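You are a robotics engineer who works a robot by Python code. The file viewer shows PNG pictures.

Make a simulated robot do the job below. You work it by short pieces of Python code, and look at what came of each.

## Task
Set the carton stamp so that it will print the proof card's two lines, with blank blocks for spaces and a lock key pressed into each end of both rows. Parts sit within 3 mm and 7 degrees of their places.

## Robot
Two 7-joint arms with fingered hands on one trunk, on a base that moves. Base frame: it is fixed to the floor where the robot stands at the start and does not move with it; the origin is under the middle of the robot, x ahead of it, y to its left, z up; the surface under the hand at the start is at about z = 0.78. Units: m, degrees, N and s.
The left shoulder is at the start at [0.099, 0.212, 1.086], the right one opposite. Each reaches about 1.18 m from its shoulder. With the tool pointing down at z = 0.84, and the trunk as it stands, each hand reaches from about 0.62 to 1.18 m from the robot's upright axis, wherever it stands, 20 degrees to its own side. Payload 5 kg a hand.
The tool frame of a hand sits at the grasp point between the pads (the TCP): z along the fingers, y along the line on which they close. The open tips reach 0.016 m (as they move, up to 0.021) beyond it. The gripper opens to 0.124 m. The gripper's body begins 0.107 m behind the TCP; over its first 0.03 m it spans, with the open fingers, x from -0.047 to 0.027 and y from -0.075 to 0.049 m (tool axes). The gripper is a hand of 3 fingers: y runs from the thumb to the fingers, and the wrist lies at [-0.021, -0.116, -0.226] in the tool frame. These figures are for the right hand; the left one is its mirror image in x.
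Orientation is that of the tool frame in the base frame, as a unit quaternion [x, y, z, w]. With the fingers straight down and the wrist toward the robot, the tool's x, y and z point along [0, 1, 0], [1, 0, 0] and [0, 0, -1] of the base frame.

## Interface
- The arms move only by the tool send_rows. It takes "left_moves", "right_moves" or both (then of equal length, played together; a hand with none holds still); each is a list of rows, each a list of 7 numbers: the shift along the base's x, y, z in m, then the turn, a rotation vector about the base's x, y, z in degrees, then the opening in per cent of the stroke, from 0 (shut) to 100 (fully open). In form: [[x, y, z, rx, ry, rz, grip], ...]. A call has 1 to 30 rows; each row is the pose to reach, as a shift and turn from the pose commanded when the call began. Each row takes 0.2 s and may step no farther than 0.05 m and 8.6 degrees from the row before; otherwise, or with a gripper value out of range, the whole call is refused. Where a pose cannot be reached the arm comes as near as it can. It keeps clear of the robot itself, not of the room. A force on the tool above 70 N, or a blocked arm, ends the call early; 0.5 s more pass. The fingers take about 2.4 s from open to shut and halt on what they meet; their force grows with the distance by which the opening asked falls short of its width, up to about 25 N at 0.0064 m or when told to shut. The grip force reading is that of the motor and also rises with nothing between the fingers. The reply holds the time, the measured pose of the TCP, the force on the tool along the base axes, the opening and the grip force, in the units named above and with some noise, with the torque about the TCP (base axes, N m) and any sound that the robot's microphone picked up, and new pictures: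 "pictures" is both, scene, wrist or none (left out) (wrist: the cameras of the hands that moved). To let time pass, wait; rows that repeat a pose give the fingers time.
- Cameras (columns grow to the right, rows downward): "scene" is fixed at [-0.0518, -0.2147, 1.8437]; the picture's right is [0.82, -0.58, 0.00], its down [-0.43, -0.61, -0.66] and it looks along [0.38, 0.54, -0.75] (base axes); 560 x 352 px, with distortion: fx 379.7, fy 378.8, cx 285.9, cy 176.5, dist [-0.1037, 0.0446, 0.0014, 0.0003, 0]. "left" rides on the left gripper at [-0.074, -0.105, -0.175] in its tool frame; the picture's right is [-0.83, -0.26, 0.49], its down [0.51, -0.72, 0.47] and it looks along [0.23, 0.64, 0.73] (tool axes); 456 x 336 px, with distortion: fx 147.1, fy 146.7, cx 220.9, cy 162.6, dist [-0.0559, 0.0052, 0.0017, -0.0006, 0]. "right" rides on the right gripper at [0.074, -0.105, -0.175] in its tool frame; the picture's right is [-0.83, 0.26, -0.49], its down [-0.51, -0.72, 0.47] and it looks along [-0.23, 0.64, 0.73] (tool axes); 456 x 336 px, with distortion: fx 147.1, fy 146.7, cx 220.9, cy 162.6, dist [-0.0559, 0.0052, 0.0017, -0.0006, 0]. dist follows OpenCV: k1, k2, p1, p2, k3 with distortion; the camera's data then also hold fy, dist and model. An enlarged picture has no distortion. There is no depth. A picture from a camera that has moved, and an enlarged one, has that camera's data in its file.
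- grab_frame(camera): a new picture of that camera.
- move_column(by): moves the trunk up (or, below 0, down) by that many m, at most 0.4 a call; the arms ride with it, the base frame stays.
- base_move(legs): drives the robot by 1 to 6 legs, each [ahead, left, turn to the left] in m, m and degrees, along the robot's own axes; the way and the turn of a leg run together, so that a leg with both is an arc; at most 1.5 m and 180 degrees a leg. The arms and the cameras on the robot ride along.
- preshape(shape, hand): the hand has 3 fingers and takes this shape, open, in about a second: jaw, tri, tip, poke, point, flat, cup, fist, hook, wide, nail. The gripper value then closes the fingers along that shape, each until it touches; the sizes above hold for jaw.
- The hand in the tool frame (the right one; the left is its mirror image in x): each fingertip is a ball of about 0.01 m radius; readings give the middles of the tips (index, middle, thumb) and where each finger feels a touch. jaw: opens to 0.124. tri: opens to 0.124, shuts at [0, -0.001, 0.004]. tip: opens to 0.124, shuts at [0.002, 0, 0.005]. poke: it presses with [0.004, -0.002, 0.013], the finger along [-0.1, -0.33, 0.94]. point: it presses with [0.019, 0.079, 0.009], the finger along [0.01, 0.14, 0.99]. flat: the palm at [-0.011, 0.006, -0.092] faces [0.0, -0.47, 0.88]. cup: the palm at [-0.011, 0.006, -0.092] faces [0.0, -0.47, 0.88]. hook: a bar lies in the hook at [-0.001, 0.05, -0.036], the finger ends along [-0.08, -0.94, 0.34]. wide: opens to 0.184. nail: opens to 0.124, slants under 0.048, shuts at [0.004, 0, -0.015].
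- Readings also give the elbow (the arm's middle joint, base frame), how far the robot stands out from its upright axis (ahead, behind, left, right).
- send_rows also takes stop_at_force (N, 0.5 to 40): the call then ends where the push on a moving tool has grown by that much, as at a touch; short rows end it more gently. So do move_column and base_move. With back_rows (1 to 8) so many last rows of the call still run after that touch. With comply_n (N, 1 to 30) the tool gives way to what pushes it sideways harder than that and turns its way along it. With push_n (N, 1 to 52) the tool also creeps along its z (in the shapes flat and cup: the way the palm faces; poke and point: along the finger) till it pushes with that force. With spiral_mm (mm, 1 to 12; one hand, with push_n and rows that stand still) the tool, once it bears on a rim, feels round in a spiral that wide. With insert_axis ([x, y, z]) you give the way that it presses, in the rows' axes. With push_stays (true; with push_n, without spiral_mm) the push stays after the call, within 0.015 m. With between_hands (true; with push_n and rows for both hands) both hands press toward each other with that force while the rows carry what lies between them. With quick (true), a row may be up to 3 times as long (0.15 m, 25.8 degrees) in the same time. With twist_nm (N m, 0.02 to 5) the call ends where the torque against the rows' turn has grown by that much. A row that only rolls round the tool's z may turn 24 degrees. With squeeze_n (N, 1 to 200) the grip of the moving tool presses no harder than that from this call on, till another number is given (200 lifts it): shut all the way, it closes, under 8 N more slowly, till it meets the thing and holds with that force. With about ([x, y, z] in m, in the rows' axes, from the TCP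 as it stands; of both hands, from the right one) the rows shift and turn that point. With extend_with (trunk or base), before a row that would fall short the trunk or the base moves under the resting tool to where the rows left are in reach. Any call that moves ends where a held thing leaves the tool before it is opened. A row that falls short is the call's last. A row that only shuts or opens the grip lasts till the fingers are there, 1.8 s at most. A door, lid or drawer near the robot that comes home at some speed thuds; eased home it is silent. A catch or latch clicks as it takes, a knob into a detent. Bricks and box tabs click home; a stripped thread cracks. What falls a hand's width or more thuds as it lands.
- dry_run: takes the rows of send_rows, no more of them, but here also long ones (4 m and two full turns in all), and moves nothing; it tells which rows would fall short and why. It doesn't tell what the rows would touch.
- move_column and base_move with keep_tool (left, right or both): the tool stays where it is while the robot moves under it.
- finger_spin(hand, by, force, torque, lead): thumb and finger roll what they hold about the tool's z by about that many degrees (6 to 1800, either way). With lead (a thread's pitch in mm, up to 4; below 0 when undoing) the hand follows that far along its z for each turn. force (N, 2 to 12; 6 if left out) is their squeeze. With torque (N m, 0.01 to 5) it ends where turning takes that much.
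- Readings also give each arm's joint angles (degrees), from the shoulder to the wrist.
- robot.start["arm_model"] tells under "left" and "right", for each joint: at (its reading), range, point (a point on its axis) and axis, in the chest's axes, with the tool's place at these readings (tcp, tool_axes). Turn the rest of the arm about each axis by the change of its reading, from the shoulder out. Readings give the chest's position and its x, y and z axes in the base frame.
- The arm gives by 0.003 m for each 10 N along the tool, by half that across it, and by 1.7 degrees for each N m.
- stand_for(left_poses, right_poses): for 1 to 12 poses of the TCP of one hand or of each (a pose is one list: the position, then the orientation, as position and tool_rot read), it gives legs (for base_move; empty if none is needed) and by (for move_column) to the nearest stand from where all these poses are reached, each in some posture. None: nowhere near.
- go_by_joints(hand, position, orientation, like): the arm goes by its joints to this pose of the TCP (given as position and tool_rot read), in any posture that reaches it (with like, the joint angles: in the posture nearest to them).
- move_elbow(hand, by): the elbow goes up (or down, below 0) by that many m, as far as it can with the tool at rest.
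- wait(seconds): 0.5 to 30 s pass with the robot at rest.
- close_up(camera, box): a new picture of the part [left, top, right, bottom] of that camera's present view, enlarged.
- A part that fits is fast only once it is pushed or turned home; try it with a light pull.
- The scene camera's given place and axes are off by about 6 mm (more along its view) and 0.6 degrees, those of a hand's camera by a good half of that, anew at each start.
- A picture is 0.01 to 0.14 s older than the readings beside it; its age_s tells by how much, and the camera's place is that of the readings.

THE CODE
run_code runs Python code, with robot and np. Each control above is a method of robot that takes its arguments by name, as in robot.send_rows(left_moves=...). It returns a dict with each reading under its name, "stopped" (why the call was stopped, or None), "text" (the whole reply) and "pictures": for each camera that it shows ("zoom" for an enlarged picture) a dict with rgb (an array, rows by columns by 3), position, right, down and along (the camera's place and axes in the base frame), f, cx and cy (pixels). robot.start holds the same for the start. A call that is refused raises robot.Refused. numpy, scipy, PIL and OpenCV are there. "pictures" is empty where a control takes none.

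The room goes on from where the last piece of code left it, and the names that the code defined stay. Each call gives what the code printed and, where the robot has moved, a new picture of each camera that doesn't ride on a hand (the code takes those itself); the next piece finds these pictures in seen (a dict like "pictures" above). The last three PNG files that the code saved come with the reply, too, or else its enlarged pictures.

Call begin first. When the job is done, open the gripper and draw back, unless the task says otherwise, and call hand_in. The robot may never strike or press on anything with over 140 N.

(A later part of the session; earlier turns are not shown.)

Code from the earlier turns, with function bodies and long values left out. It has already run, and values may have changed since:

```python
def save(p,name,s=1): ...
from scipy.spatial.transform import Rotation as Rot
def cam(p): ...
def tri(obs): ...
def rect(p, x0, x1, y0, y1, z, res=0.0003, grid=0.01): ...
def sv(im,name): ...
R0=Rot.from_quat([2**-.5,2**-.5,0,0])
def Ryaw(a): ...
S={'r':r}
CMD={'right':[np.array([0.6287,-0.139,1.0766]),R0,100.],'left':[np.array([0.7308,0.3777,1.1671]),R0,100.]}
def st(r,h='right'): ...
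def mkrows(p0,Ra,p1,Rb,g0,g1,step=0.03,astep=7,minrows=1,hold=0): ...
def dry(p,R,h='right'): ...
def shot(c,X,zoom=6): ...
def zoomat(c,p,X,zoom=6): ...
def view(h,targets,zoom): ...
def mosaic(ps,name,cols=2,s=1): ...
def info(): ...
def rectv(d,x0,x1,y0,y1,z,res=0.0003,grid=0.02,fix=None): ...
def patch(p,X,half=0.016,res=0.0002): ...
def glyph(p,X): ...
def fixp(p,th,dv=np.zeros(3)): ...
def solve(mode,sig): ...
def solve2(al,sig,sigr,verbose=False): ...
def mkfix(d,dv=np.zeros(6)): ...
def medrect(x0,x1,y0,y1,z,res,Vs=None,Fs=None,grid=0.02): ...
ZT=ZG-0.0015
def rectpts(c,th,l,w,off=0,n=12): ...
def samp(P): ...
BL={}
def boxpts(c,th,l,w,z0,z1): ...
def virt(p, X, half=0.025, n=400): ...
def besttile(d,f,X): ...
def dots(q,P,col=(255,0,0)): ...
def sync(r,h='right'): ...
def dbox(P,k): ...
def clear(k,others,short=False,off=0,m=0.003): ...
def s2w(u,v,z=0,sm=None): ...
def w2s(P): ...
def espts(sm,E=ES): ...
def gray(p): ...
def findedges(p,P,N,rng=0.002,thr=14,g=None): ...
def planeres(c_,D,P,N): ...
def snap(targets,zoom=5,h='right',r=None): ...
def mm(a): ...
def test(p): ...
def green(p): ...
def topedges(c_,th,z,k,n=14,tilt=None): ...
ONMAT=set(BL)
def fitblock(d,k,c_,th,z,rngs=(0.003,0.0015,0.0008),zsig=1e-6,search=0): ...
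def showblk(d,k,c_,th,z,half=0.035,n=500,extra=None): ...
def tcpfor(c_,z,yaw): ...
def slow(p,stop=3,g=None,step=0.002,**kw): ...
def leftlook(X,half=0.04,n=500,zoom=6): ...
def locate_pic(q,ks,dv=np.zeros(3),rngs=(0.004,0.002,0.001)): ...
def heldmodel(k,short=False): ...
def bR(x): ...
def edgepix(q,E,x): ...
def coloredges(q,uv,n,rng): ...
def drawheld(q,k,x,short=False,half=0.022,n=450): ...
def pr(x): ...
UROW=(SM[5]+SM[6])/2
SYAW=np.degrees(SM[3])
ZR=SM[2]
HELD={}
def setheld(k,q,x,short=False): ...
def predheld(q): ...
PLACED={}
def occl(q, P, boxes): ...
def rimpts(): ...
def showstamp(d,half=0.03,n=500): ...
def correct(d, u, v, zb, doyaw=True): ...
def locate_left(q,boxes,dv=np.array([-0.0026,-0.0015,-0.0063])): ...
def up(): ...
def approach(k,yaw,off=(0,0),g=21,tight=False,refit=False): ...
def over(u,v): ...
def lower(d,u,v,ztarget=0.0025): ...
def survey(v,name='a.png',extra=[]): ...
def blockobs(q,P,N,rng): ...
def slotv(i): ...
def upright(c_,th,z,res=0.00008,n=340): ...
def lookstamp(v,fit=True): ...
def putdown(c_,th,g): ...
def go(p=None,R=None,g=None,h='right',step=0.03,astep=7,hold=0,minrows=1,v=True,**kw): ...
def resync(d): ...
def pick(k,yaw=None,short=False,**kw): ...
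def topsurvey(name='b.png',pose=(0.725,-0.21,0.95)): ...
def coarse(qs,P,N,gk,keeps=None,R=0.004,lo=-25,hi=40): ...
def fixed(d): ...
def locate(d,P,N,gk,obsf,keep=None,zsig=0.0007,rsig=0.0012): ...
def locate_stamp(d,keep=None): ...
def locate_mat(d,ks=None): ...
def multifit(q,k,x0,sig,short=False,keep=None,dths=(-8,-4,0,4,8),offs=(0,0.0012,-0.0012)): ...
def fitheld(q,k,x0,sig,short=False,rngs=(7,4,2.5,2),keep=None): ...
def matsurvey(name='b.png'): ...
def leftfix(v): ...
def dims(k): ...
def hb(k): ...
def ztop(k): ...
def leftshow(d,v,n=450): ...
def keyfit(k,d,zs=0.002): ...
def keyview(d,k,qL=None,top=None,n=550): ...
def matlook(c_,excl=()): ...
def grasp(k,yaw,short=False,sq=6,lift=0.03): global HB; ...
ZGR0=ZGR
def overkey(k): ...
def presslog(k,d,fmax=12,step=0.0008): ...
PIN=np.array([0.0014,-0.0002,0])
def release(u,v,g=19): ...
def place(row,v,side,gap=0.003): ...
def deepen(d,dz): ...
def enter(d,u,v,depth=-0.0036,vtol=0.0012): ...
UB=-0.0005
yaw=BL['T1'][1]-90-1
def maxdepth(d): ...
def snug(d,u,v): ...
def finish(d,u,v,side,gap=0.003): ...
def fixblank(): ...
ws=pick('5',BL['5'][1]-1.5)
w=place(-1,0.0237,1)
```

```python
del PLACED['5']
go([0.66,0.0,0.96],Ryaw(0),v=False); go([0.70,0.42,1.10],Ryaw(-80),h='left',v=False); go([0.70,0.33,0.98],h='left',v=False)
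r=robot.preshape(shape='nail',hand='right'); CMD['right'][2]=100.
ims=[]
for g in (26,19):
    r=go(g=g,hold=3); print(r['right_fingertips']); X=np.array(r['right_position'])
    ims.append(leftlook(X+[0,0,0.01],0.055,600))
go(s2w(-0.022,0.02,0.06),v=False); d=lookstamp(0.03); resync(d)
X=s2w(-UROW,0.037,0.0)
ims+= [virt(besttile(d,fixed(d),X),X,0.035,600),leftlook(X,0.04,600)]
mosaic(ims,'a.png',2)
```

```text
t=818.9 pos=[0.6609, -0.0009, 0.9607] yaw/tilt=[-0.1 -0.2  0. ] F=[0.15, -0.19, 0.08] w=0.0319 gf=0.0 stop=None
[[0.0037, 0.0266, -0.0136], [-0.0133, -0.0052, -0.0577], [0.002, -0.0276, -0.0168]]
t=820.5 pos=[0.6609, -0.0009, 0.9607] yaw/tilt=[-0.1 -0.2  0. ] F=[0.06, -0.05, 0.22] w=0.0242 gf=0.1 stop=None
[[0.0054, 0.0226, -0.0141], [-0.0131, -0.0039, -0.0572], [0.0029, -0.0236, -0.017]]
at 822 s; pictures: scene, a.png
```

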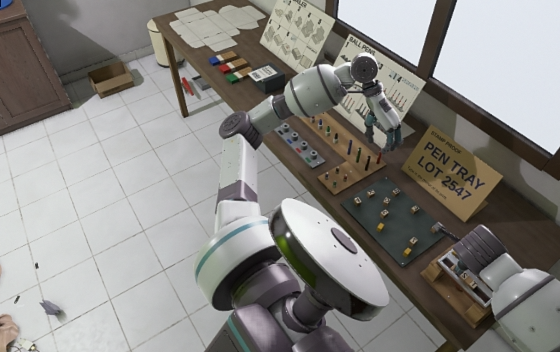

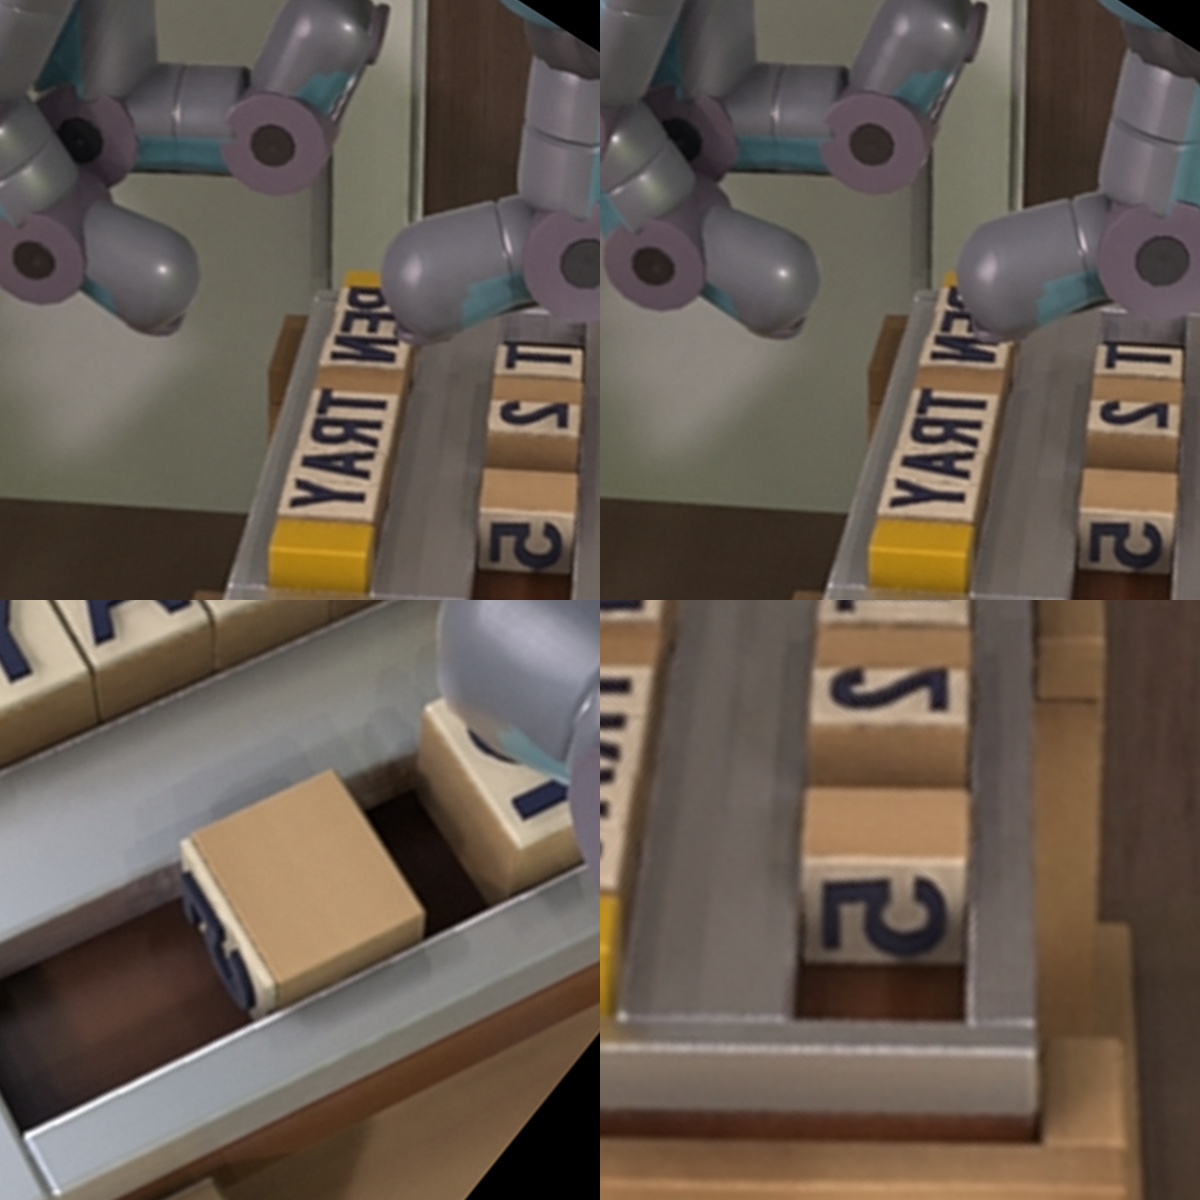

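```python
go(s2w(-0.022,0.0,0.08),v=False)
r=robot.preshape(shape='tip',hand='right'); CMD['right'][2]=100.
r=go(g=21,hold=3); print(r['right_fingertips'])
FALL={'5':[s2w(-UROW,0.0368)[:2],SYAW]}
def servo(T,v,tol=0.0006,n=3,stop=None,step=0.003):
    for i in range(n):
        if stop: S['bias']=np.zeros(3); r=slow(T,stop,step=step)
        else: r=go(T,step=0.01,v=False)
        d=lookstamp(v); resync(d); e=d['vis']-T; print('   at',mm(e),d['nin'],np.round(d['r']['right_mean force'],1),d['r'].get('right_touch'))
        if np.abs(e).max()<tol or r['stopped']: break
    return d
def slidechain(k,dv,row=-1):
    v=w2s(np.r_[PLACED[k][0],0])[1]; T=s2w(row*UROW,v,0.0216)-R0.apply(PIN)
    up(); go([T[0],T[1],CMD['right'][0][2]],Ryaw(-1.5),g=21,v=False)
    d=servo(T+[0,0,0.014],v); d=servo(T+[0,0,0.003],v,stop=2); d=servo(T,v,0.0008,2,stop=2,step=0.001)
    r=go(g=0,hold=2,squeeze_n=3); print(r.get('right_touch'))
    r=slow(CMD['right'][0]+s2w(0,dv)-s2w(0,0),4,step=0.002); print(st(r)[:120])
    d=lookstamp(v+dv); resync(d); print('   now',mm(w2s(d['vis']+R0.apply(PIN))))
    X=d['vis']-[0,0,0.01]; w=virt(besttile(d,fixed(d),X),X,0.045,500)
    r=go(g=21,hold=3); print(r['right_fingertips'],r.get('right_touch'))
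    go(CMD['right'][0]+[0,0,0.006],step=0.002,v=False); go(CMD['right'][0]+[0,0,0.02],step=0.005,v=False)
    return w
w=slidechain('2',-0.022)
for k in ['2','b2','T1']: PLACED[k][0]=PLACED[k][0]+(s2w(0,-0.022)-s2w(0,0))[:2]
d=topsurvey(); fixblank(); save(w,'a.png')
```

```text
t=827.3 pos=[0.6187, -0.134, 0.9534] yaw/tilt=[-0.2 -0.3  0.2] F=[0.05, -0.08, 0.03] w=0.0224 gf=0.1 stop=None
[[0.0022, 0.022, 0.0063], [-0.0131, -0.0039, -0.0572], [0.0, -0.0248, 0.0043]]
   at [0.9 1.3 1.5] 329 [ 0.4 -0.1  0.1] None
   at [ 0.2 -0.8 -0.6] 327 [-0.2 -0.4  0.1] None
   at [-0.6 -0.7  0.7] 330 [-0.2 -0.2 -0.4] None
   at [-0.1  0.6 -0.5] 320 [-0.  -0.1 -0.2] None
   at [-0.1  0.6 -0.5] 319 [ 0.2 -0.6  0. ] None
   at [-0.5 -0.2  0.2] 322 [0.2 0.2 0.2] None
   at [ 0.5 -0.9  0.1] 316 [-0.5  0.3  0.1] None
   at [0.8 0.2 0.8] 316 [-0.8 -0.1  0.2] [[0.0015, 0.034, 0.0058], None, None]
t=841.3 pos=[0.6203, -0.127, 0.8944] yaw/tilt=[-0.1 -0.2 -1.5] F=[-0.5, 0.15, 0.39] w=0.0203 gf=3.2 stop=None
[[0.0018, 0.01, 0.0069], None, [0.0004, -0.0109, 0.0052]]
t=843.9 pos=[0.6187, -0.1489, 0.8941] yaw/tilt=[ 0.  -0.3 -1.5] F=[-0.3, -0.5, 1.1] w=0.0203 gf=3.3 stop=None
   now [-20.7 -14.1  23. ]
t=846.3 pos=[0.6189, -0.1487, 0.8938] yaw/tilt=[-0.1 -0.4 -1.5] F=[-0.15, 0.25, 0.13] w=0.0271 gf=0.1 stop=None
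[[0.002, 0.022, 0.0047], [-0.0126, -0.0044, -0.0569], [-0.0007, -0.0243, 0.0042]] [[0.006, 0.0302, 0.0087], None, None]
   [('k2', 21.9, 71.3, ('w', np.float64(11.9))), ('Y', 22.2, 55.6, np.float64(1.12)), ('A', 22.1, 40.1, np.float64(1.0)), ('R', 21.5, 24.6, np.float64(1.04)), ('T2', 22.4, 7.7, np.float64(1.09)), ('b1', 22.1, -7.9, ('w', np.float64(13.0))), ('N', 22.1, -23.7, np.float64(0.97)), ('E', 21.4, -39.5, np.float64(0.96)), ('P', 21.9, -55.5, np.float64(1.03)), ('k3', 21.9, -71.3, ('w', np.float64(11.4)))] pitch [15.7 15.5 15.5 16.9 15.6 15.8 15.8 16.  15.8]
   [('2', -21.9, -12.9, np.float64(1.17)), ('b2', -21.7, -30.5, ('w', np.float64(13.0))), ('T1', -21.9, -45.0, np.float64(1.13))] pitch [17.6 14.5]
at 852 s; pictures: scene, b.png, a.png
```

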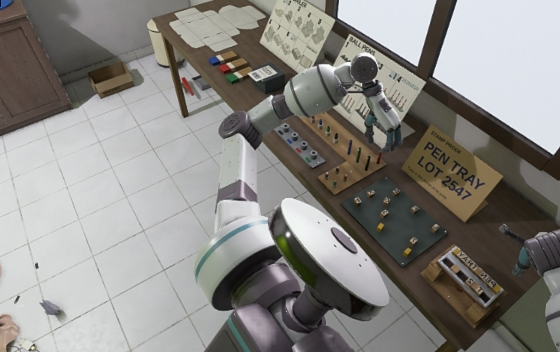

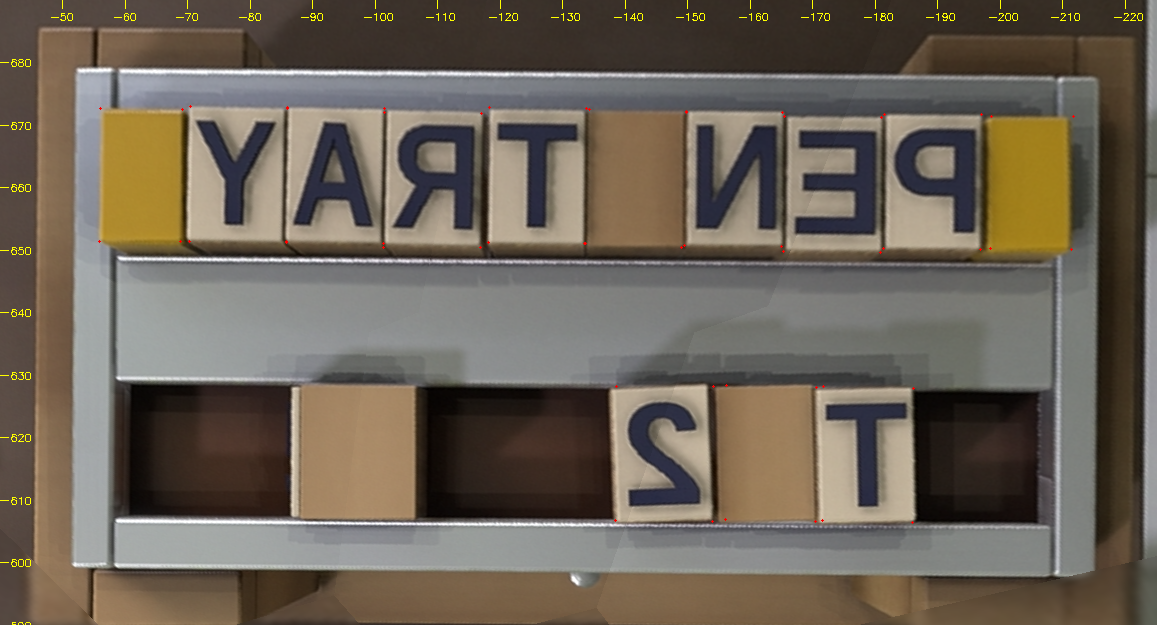

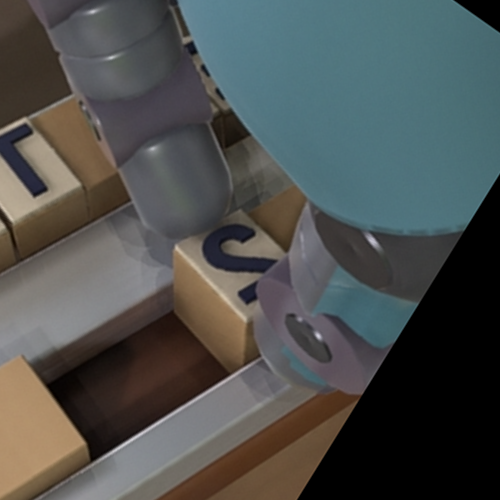

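```python
go([0.70,0.42,1.10],h='left',v=False); go([0.68,0.56,1.15],Ryaw(-60),h='left',v=False)
yaw=-90+SYAW; T=s2w(-UROW,0.0372,0.0128)-Ryaw(yaw).apply([0.0012,-0.0005,0])
go([T[0],T[1],0.95],Ryaw(-45),v=False); print(dry([T[0],T[1],0.94],Ryaw(yaw))[:300])
r=go([T[0],T[1],0.94],Ryaw(yaw)); info()
def servo(T,v,tol=0.0006,n=3,stop=None,step=0.003,look=None):
    for i in range(n):
        if stop: S['bias']=np.zeros(3); r=slow(T,stop,step=step)
        else: r=go(T,step=0.01,v=False)
        d=(look or lookstamp)(v); resync(d); e=d['vis']-T; print('   at',mm(e),d['nin'],np.round(d['r']['right_mean force'],1),d['r'].get('right_touch'))
        if np.abs(e).max()<tol or r['stopped']: break
    return d
def look90(v):
    d=snap([s2w(-0.005,v+0.012,0),s2w(0.01,v-0.05,0)],4.5)
    boxes=[boxpts(c_,th,*dims(kk),ZR,ZR+0.012) for kk,(c_,th) in PLACED.items()]
    locate_stamp(d,lambda q,P:occl(q,P,boxes)); return d
d=servo(T+[0,0,0.024],0.037,look=look90); d=servo(T+[0,0,0.016],0.037,look=look90,stop=2)
X=s2w(-UROW,0.037,0.005); w=virt(besttile(d,fixed(d),X),X,0.045,650); dots(w,boxpts(s2w(-UROW,0.0374)[:2],SYAW,0.0215,0.02,0,ZR+0.0065)[4:]); print(d['r']['right_fingertips'])
mosaic([w,d['z'][1]],'a.png',2)
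```

```text
every row is in reach
right fingertips at the last pose, as now bent (base frame): [[0.619, -0.119, 0.936], [0.604, -0.092, 0.999], [0.616, -0.072, 0.937]]
t=859.5 pos=[0.6177, -0.0959, 0.9425] yaw/tilt=[ -0.3  -0.5 -90.3] F=[0.3, 0.0, -0.3] w=0.0238 gf=0.1 stop=None
   j [158.7, 27.5, -106.5, 115.1, -72.2, 114.9, -9.0] elbow [0.4983, -0.4031, 1.247]
   at [ 0.3  1.5 -0.4] 293 [0.1 0.4 0.4] None
   at [ 0.1  0.3 -0.6] 292 [-0.  -0.1 -0.2] None
   at [ 0.4 -0.1  0.6] 294 [ 0.1  0.  -0.1] None
   at [-0.1 -0.6  1.1] 315 [-0.2 -0.3 -0.1] None
   at [0.2 0.  0.3] 300 [ 0.1 -0.1 -0.1] None
[[0.0016, 0.0232, 0.0065], [-0.0139, -0.0044, -0.0571], [-0.0007, -0.0243, 0.0042]]
at 866 s; pictures: scene, a.png
```

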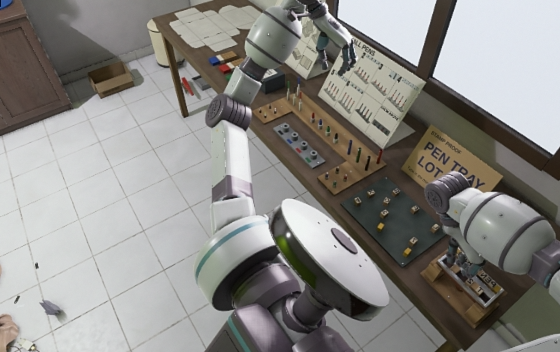

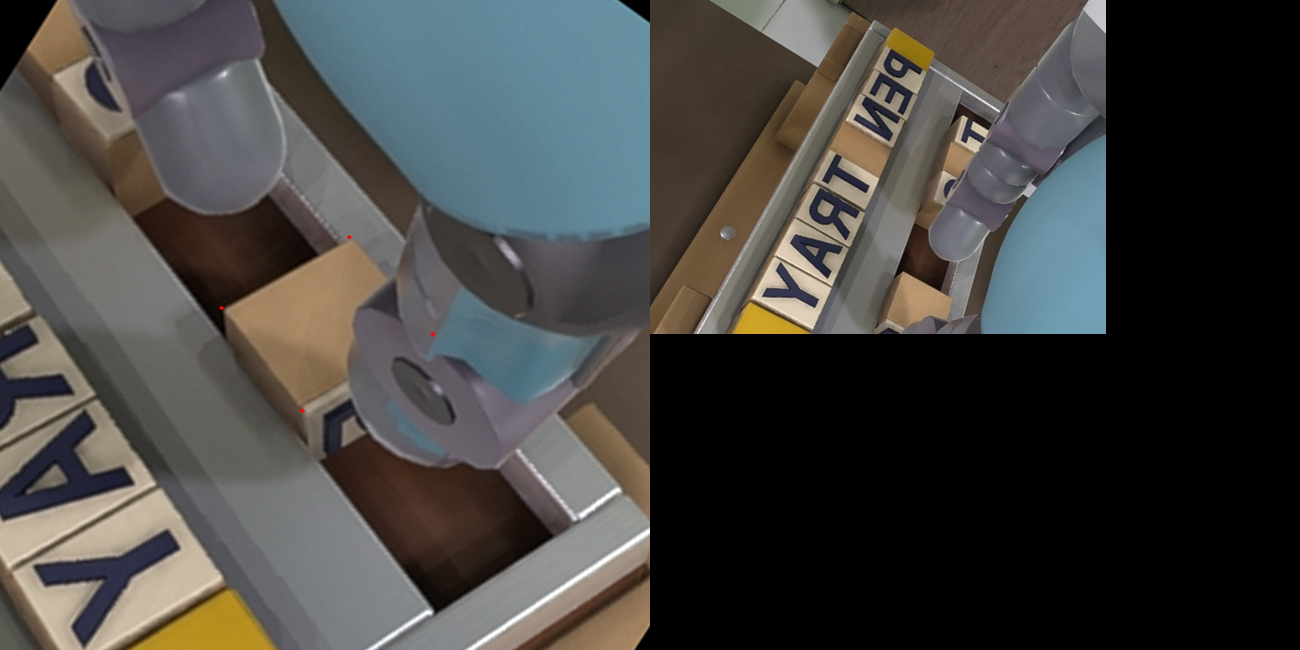

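```python
T=T+[0.0007,0.0003,0]
d=servo(T+[0,0,0.008],0.037,look=look90,stop=2,n=2,step=0.002); d=servo(T,0.037,look=look90,stop=2,n=2,step=0.001)
w=virt(besttile(d,fixed(d),X),X,0.045,650); print(d['r']['right_fingertips'])
mosaic([w,leftlook(X,0.045,650)],'a.png',2)
```

```text
at [-0.6  0.2 -0.7] 297 [ 0.3 -0.1 -0.2] None
   at [-0.   1.   0.4] 297 [ 0.1 -0.2 -0.1] None
   at [-0.5  0.8 -1.2] 290 [ 0.2 -0.1  0.3] None
   at [-0.3 -0.7  0.1] 266 [-0.1  0.1 -0.1] None
[[0.0016, 0.0232, 0.0065], [-0.0139, -0.0044, -0.0571], [-0.0007, -0.0243, 0.0042]]
at 873 s; pictures: scene, a.png
```

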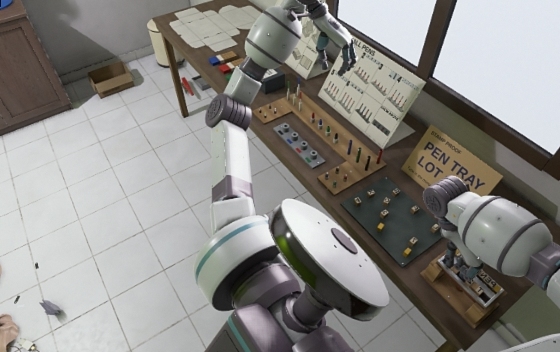

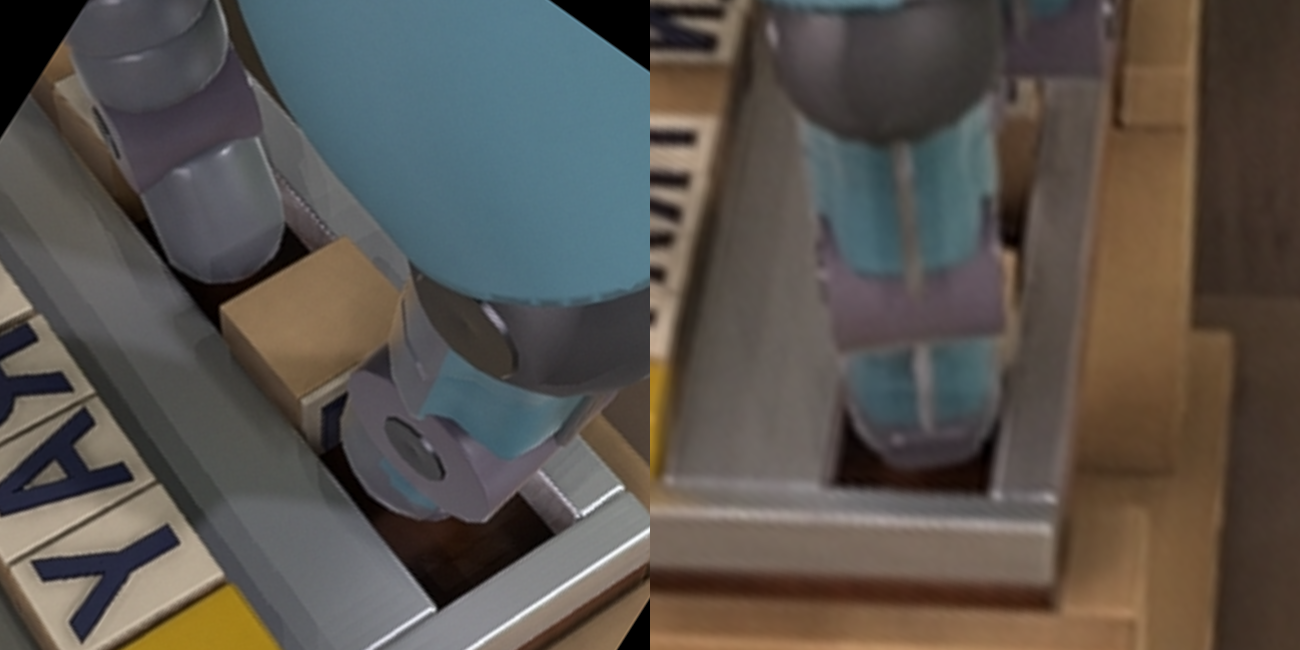

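```python
S['bias']=np.zeros(3); r=slow(CMD['right'][0]+[0,0.0005,-0.0012],2,step=0.0006); d=look90(0.037); resync(d); print(mm(w2s(d['vis'])),d['r'].get('right_touch'),d['r']['right_mean force'])
r=go(g=0,hold=2,squeeze_n=5); print(r['right_fingertips'],r.get('right_touch'))
d=look90(0.037); resync(d); Z5=d['vis'][2]-ZR; print(mm(w2s(d['vis']))); w0=virt(besttile(d,fixed(d),X),d['vis']-[0,0,0.01],0.035,550)
r=go(CMD['right'][0]+[0,0,0.006],step=0.002); r=robot.wait(seconds=2); print(r['right_fingertips'],r.get('right_touch'),r['right_width'])
d=look90(0.037); resync(d); w1=virt(besttile(d,fixed(d),X),d['vis']-[0,0,0.01],0.035,550)
mosaic([w0,w1],'a.png',2)
```

```text
[-23.   36.2  12. ] None [0.13, -0.02, -0.14]
t=876.1 pos=[0.6178, -0.0985, 0.8846] yaw/tilt=[ -0.3  -0.5 -90.3] F=[-0.26, 0.09, 0.07] w=0.0152 gf=4.9 stop=None
[[0.0023, 0.0172, 0.0066], [-0.0123, -0.0046, -0.0658], [-0.0003, -0.0206, 0.0025]] [[0.0021, 0.0097, 0.0069], None, [0.0, -0.0121, 0.0035]]
[-23.   36.2  12.1]
t=877.8 pos=[0.6178, -0.0969, 0.8907] yaw/tilt=[ -0.3  -0.5 -90.3] F=[0.7, 0.6, 0.0] w=0.0154 gf=5.5 stop=None
[[0.0023, 0.0172, 0.0066], [-0.012, -0.0026, -0.0694], [0.0, -0.0209, 0.0029]] [[0.0014, 0.0101, 0.0048], None, [-0.0004, -0.0127, 0.0031]] 0.0154
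at 880 s; pictures: scene, a.png
```

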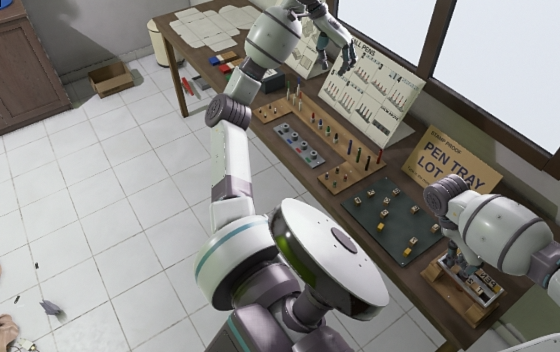

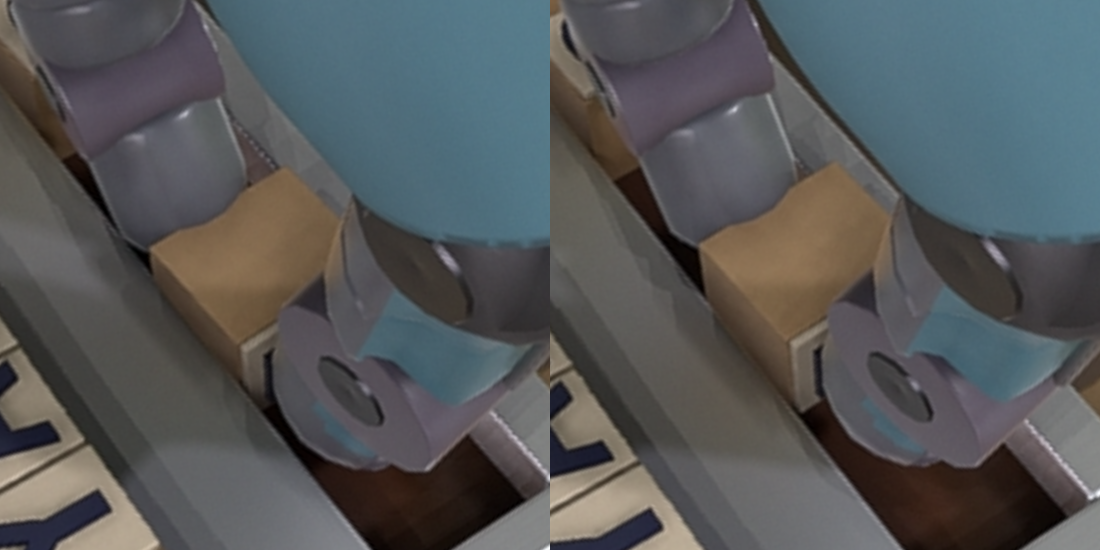

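```python
go(CMD['right'][0]+[0,0,0.02],step=0.004,v=False); go([0.625,-0.09,0.93],step=0.01,v=False)
r=go([0.685,0.165,0.93],Ryaw(-80),step=0.015); r=go([0.685,0.165,0.825],step=0.012); info()
d=matlook(np.array([0.685,0.165])); resync(d); print(mm(d['vis']),d['nin']); S['bias']=d['tcp']-d['vis']
r=slow([0.685,0.165,0.8088],2,step=0.0012); d=matlook(np.array([0.685,0.165])); resync(d); print(mm(d['vis']),d['nin'],d['r']['right_mean force'],d['r'].get('right_touch'))
X=np.array([0.685,0.165,0.797]); save(virt(besttile(d,fixed(d),X),X,0.04,550),'a.png')
```

```text
t=886.9 pos=[0.6863, 0.1639, 0.9307] yaw/tilt=[ -0.2  -0.4 -79.9] F=[-0.2, 0.5, 0.1] w=0.0154 gf=4.7 stop=None
t=889.2 pos=[0.6883, 0.1631, 0.8274] yaw/tilt=[ -0.2  -0.4 -79.9] F=[-0.1, 0.4, -0.3] w=0.0154 gf=4.8 stop=None
   j [141.5, -2.5, -102.4, 85.8, -85.7, 114.4, -15.7] elbow [0.5769, -0.1556, 1.1319]
[686.5 163.4 827.3] 288
[684.4 165.3 808.6] 246 [0.19, -0.19, 0.16] [[0.0015, 0.0095, 0.0051], None, [-0.0002, -0.011, 0.0043]]
at 894 s; pictures: scene, a.png
```

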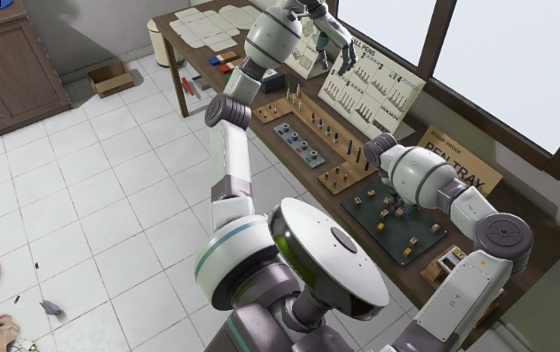

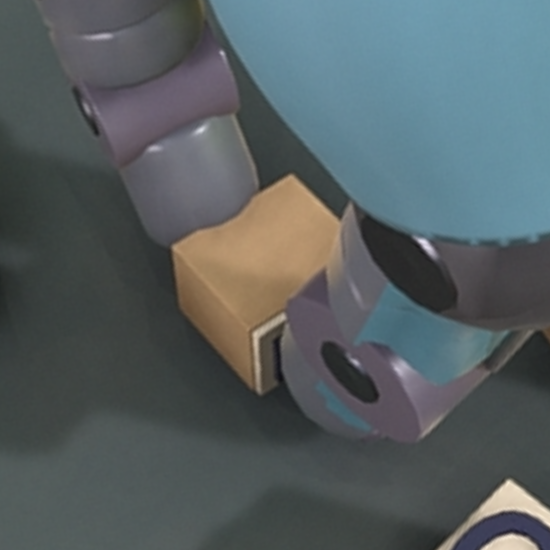

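```python
r=slow(CMD['right'][0]-[0,0,0.001],2,step=0.0005); print(st(r)[:100])
r=go(g=22,hold=3); print(r.get('right_touch'))
go(CMD['right'][0]+[0,0,0.008],step=0.002,v=False); go(CMD['right'][0]+[0,0,0.05],v=False)
go([0.72,0.11,0.87],Ryaw(10),v=False); d=matlook(np.array([0.685,0.165])); resync(d)
ZM=ZT-0.0195; ZL=ZM+0.0155
sv(rectv(d,0.655,0.715,0.135,0.195,ZL,0.0001,0.01,fixed(d)),'a.png'); print(d['nin'])
def Rroll(yaw,a): return Rot.from_euler('z',yaw,degrees=True)*Rot.from_euler('x',a,degrees=True)*R0
for a in (-45,-35,-25,35,45): print(a,dry([0.685,0.165,0.83],Rroll(10,a))[:250].split('\n')[0])
```

```text
t=894.7 pos=[0.685, 0.1653, 0.8068] yaw/tilt=[ -0.2  -0.4 -79.9] F=[0.1, 0.1, -0.4] w=0.0154 gf=4.8 
t=896.8 pos=[0.6851, 0.1654, 0.807] yaw/tilt=[ -0.2  -0.4 -79.9] F=[-0.01, -0.03, 0.13] w=0.0273 gf=0.1 stop=None
None
280
-45 every row is in reach
-35 every row is in reach
-25 every row is in reach
35 every row is in reach
45 every row is in reach
at 902 s; pictures: scene, a.png
```

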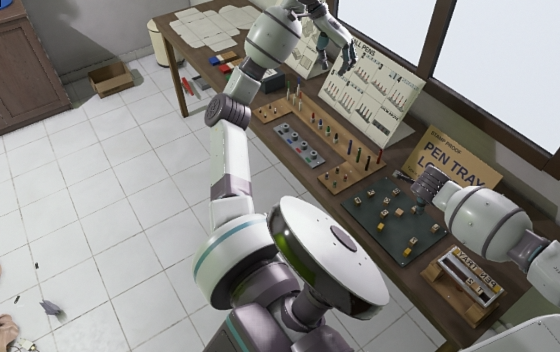

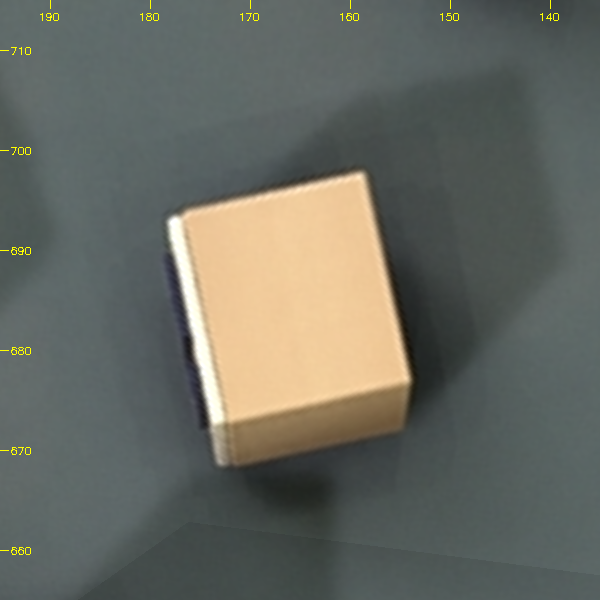

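```python
C5=np.array([0.6852,0.1661]); Y5=12.0; n5=np.array([-np.sin(np.radians(Y5)),np.cos(np.radians(Y5))])
BALL=np.array([0.001,-0.0005,0.0085])
PP=np.r_[C5+0.0045*n5,ZM+0.0118]
Ra=Rroll(Y5-1,-45); T=PP-Ra.apply(BALL)
go(T+[0,0,0.07],Rroll(Y5-1,-20),g=23); info(); go(T+[0,0,0.06],Ra); info()
def lookm(_):
    d=snap([np.r_[C5,ZT],np.r_[BL['O'][0],ZT],np.r_[BL['F'][0],ZT]],3.5); locate_mat(d); return d
d=servo(T+[0,0,0.028],0,look=lookm,n=2,tol=0.001); info()
mosaic([d['full']]+d['z'],'a.png',2)
```

```text
t=903.6 pos=[0.6836, 0.1749, 0.8735] yaw/tilt=[-20.1  -2.   10.8] F=[-0.3, -0.2, 0.3] w=0.0273 gf=0.1 stop=None
   j [151.7, 4.7, -104.8, 105.0, -109.6, 88.4, -96.6] elbow [0.5546, -0.2164, 1.2126]
t=905.0 pos=[0.6824, 0.1754, 0.866] yaw/tilt=[-44.8  -4.3  10.4] F=[0.2, -0.6, -0.4] w=0.0273 gf=0.1 stop=None
   j [146.8, -5.9, -105.5, 96.8, -115.3, 108.5, -109.1] elbow [0.5628, -0.1292, 1.1701]
   at [ 0.2 -0.2 -0. ] 227 [-0.1 -0.1 -0.2] None
   j [139.3, -5.0, -102.3, 96.7, -123.0, 112.9, -110.8] elbow [0.578, -0.1371, 1.1094]
at 907 s; pictures: scene, a.png
```

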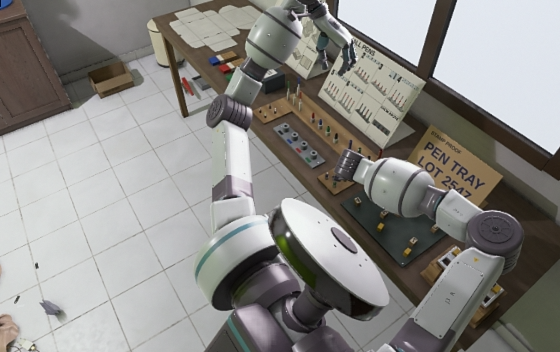

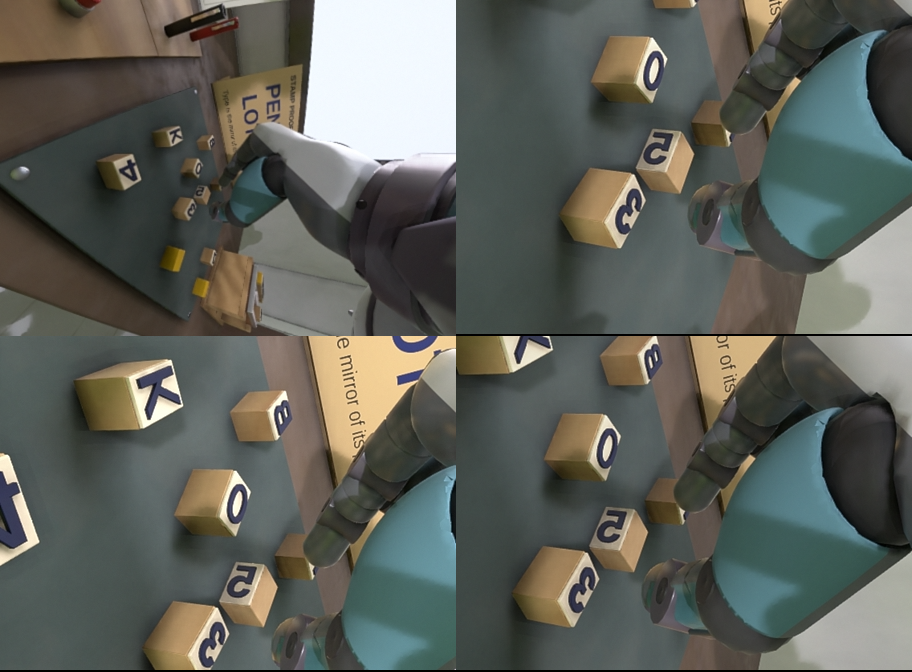

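```python
d=servo(T+[0,0,0.006],0,look=lookm,n=1,stop=2.5,step=0.003); d=servo(T,0,look=lookm,n=2,stop=2.5,step=0.0015,tol=0.0008); info(); print(mm(d['avg']-T))
X=np.r_[C5,ZM+0.008]; w=virt(fixed(d)(d['z'][0]),X,0.04,550); dots(w,boxpts(C5,Y5,0.0215,0.0203,ZM,ZL)); dots(w,[PP+s*0.0107*np.r_[n5[1],-n5[0],0] for s in(1,-1)],(0,255,0))
sc=shot('scene',X,6)
mosaic([w,virt(sc,X,0.05,550)],'a.png',2)
```

```text
at [-0.3 -0.3 -0.2] 226 [ 0.1 -0.1  0.3] None
   STOP stopped in row 4 (right hand): the force on the tool changed [0.5, 0.5, 1.2] [None, None, [0.0099, -0.0352, -0.015]]
   at [0.2 1.1 1.4] 159 [ 0.  -0.   2.2] [None, None, [0.0094, -0.0355, -0.0148]]
   j [135.0, -4.9, -101.9, 96.3, -127.1, 114.2, -111.2] elbow [0.5823, -0.1379, 1.0788]
[0.5 0.5 1.1]
at 912 s; pictures: scene, a.png
```

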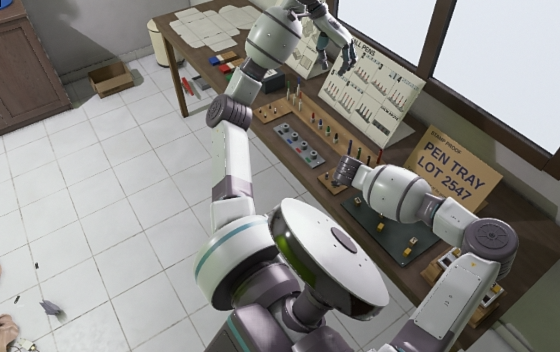

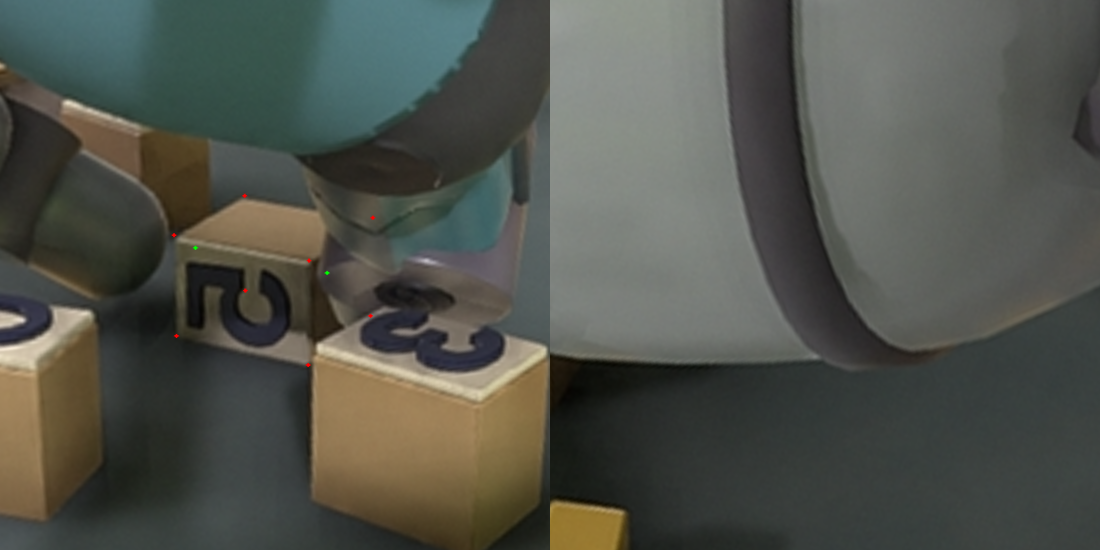

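```python
T2=T+np.r_[-0.0018*n5,0.0003]+[0.001,0,0]
r=go(CMD['right'][0]+np.r_[-0.003*n5,0.0008]+[0.001,0,0],step=0.002); d=lookm(0); resync(d); print(mm(d['vis']-T),d['r'].get('right_touch'),d['r']['right_mean force'])
d=servo(T2,0,look=lookm,n=1,stop=2,step=0.001)
r=go(g=0,hold=2,squeeze_n=6); print(r['right_fingertips'],r.get('right_touch'))
d=lookm(0); resync(d); print(mm(d['vis']-T)); w0=virt(fixed(d)(d['z'][0]),X,0.04,550)
REL=Ra.inv().apply(np.r_[C5,ZM+0.00775]-d['vis']); print('block centre in tool',mm(REL))
r=go(CMD['right'][0]+[0,0,0.008],step=0.002); d=lookm(0); resync(d); print(d['r'].get('right_touch'))
mosaic([w0,virt(fixed(d)(d['z'][0]),X+[0,0,0.008],0.04,550)],'a.png',2)
```

```text
t=912.4 pos=[0.6853, 0.1722, 0.8067] yaw/tilt=[-44.7  -4.2  10.6] F=[-0.1, -0.2, 0.6] w=0.0284 gf=0.1 stop=None
[ 2.6 -1.6  1.2] [None, None, [0.0114, -0.0362, -0.0151]] [0.07, -0.26, 1.1]
   at [-0.7  0.2  1.1] 178 [-0.1 -0.   1.2] [None, None, [0.0101, -0.0356, -0.0158]]
t=915.5 pos=[0.6841, 0.1734, 0.8074] yaw/tilt=[-44.8  -4.3  10.6] F=[0.04, 0.12, 1.35] w=0.0187 gf=3.2 stop=None
[[0.0018, 0.0176, 0.0058], [-0.0124, -0.0036, -0.0638], [-0.0005, -0.0198, 0.0037]] [[0.002, 0.011, 0.0048], None, [-0.0007, -0.0115, 0.0024]]
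[ 0.7 -1.7  1.8]
block centre in tool [ 3.3 -0.8 14.6]
t=917.3 pos=[0.6849, 0.1728, 0.8141] yaw/tilt=[-44.8  -4.3  10.6] F=[-0.3, 0.1, 0.3] w=0.0187 gf=2.8 stop=None
[[0.0015, 0.0107, 0.005], None, [-0.0003, -0.0105, 0.0033]]
at 918 s; pictures: scene, a.png
```

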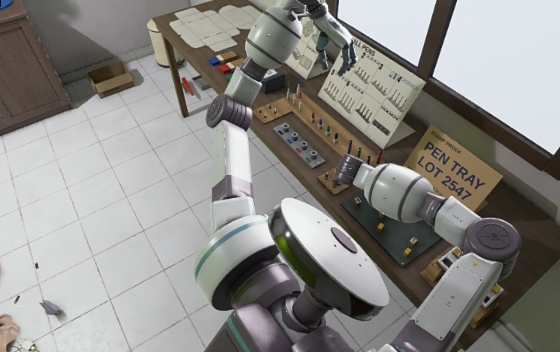

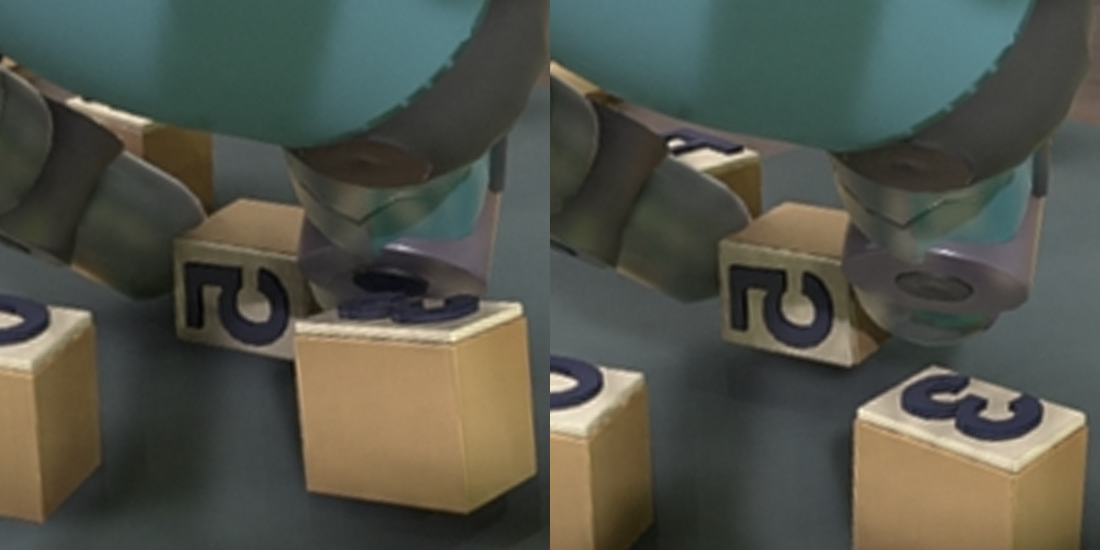

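```python
def armclear(r):
    W=np.array(r['right_position'])+Rot.from_quat(r['right_tool_rot']).apply([-0.021,-0.116,-0.226]); E=np.array(r['right_elbow'])
    P=W+np.linspace(0,1,30)[:,None]*(E-W); lo=np.array([0.585,-0.23,0.7]); hi=np.array([0.695,-0.04,0.886])
    return np.linalg.norm(np.maximum(np.maximum(lo-P,P-hi),0),axis=1).min().round(3),W.round(3)
CB=np.array([0.690,0.155]); 
for a,z in [(-45,0.028),(-20,0.028),(5,0.028),(25,0.028),(45,0.028)]:
    Rb=Rroll(Y5-1,a); r=go(np.r_[CB,ZM+z]-Rb.apply(REL),Rb,astep=4,step=0.006,v=False); print(a,armclear(r),r['right_width'],r['right_grasp_force'],r['right_elbow'],r['right_joint angles'])
    if armclear(r)[0]<0.10: break
d=snap([np.r_[CB,ZM+0.028],np.r_[BL['O'][0],ZT],np.r_[BL['F'][0],ZT]],4); locate_mat(d,ONMAT-{'3'}); resync(d); print(d['nin'])
X=np.r_[CB,ZM+0.028]; mosaic([virt(fixed(d)(d['z'][0]),X,0.04,550),leftlook(X,0.04,550)],'a.png',2)
```

```text
-45 (np.float64(0.182), array([0.546, 0.282, 1.002])) 0.0187 2.7 [0.581, -0.148, 1.0937] [136.7, -3.2, -101.0, 97.8, -126.2, 114.4, -112.2]
-20 (np.float64(0.191), array([0.563, 0.191, 1.049])) 0.0187 2.9 [0.5855, -0.2502, 1.104] [137.5, 8.7, -97.0, 107.2, -122.3, 97.4, -100.4]
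5 (np.float64(0.166), array([0.583, 0.088, 1.052])) 0.0187 3.1 [0.5691, -0.354, 1.0514] [130.0, 21.6, -89.4, 114.4, -125.0, 81.4, -94.1]
25 (np.float64(0.119), array([0.598, 0.01 , 1.024])) 0.0187 2.9 [0.5375, -0.4268, 0.9875] [121.4, 30.7, -83.7, 118.0, -127.9, 65.9, -90.1]
45 (np.float64(0.07), array([ 0.609, -0.05 ,  0.971])) 0.0187 3.3 [0.495, -0.4751, 0.9259] [111.9, 37.7, -79.2, 119.2, -130.4, 47.5, -85.9]
309
at 926 s; pictures: scene, a.png
```

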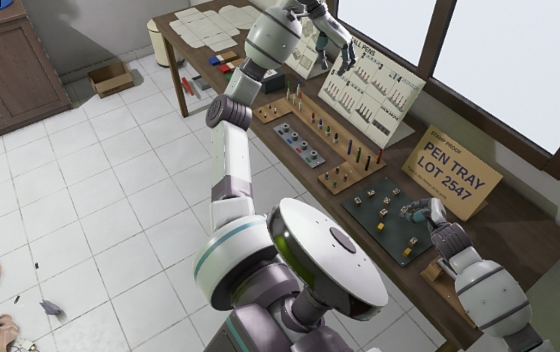

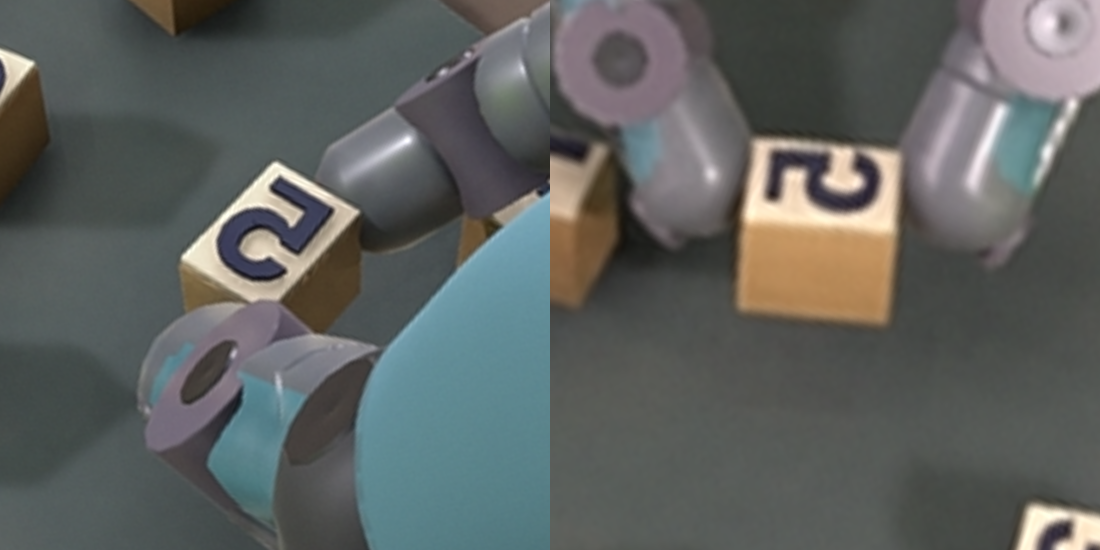

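```python
a=leftlook([0.62,-0.1,0.91],0.15,600,3)
r=robot.move_elbow(hand='right',by=0.2); print(r['text'][-200:],armclear(r),r['right_elbow'],r['right_joint angles'],r['right_position'],r['right_width'])
b=leftlook([0.62,-0.1,0.91],0.15,600,3); mosaic([a,b],'a.png',2)
```

```text
ing: [0.0032, -0.0007, 0.0]
stands out: [0.761, 0.303, 0.772, 0.545]
chest position: [0.0963, -0.0007, 1.0441]
chest axes: [[0.7787, 0.0001, -0.6274], [0.0001, 1.0, 0.0002], [0.6274, -0.0002, 0.7787]] (np.float64(0.082), array([ 0.609, -0.052,  0.968])) [0.5153, -0.4545, 1.1171] [142.9, 34.6, -114.7, 119.3, -142.0, 28.2, -54.0] [0.6906, 0.1418, 0.8243] 0.0176
at 928 s; pictures: scene, a.png
```

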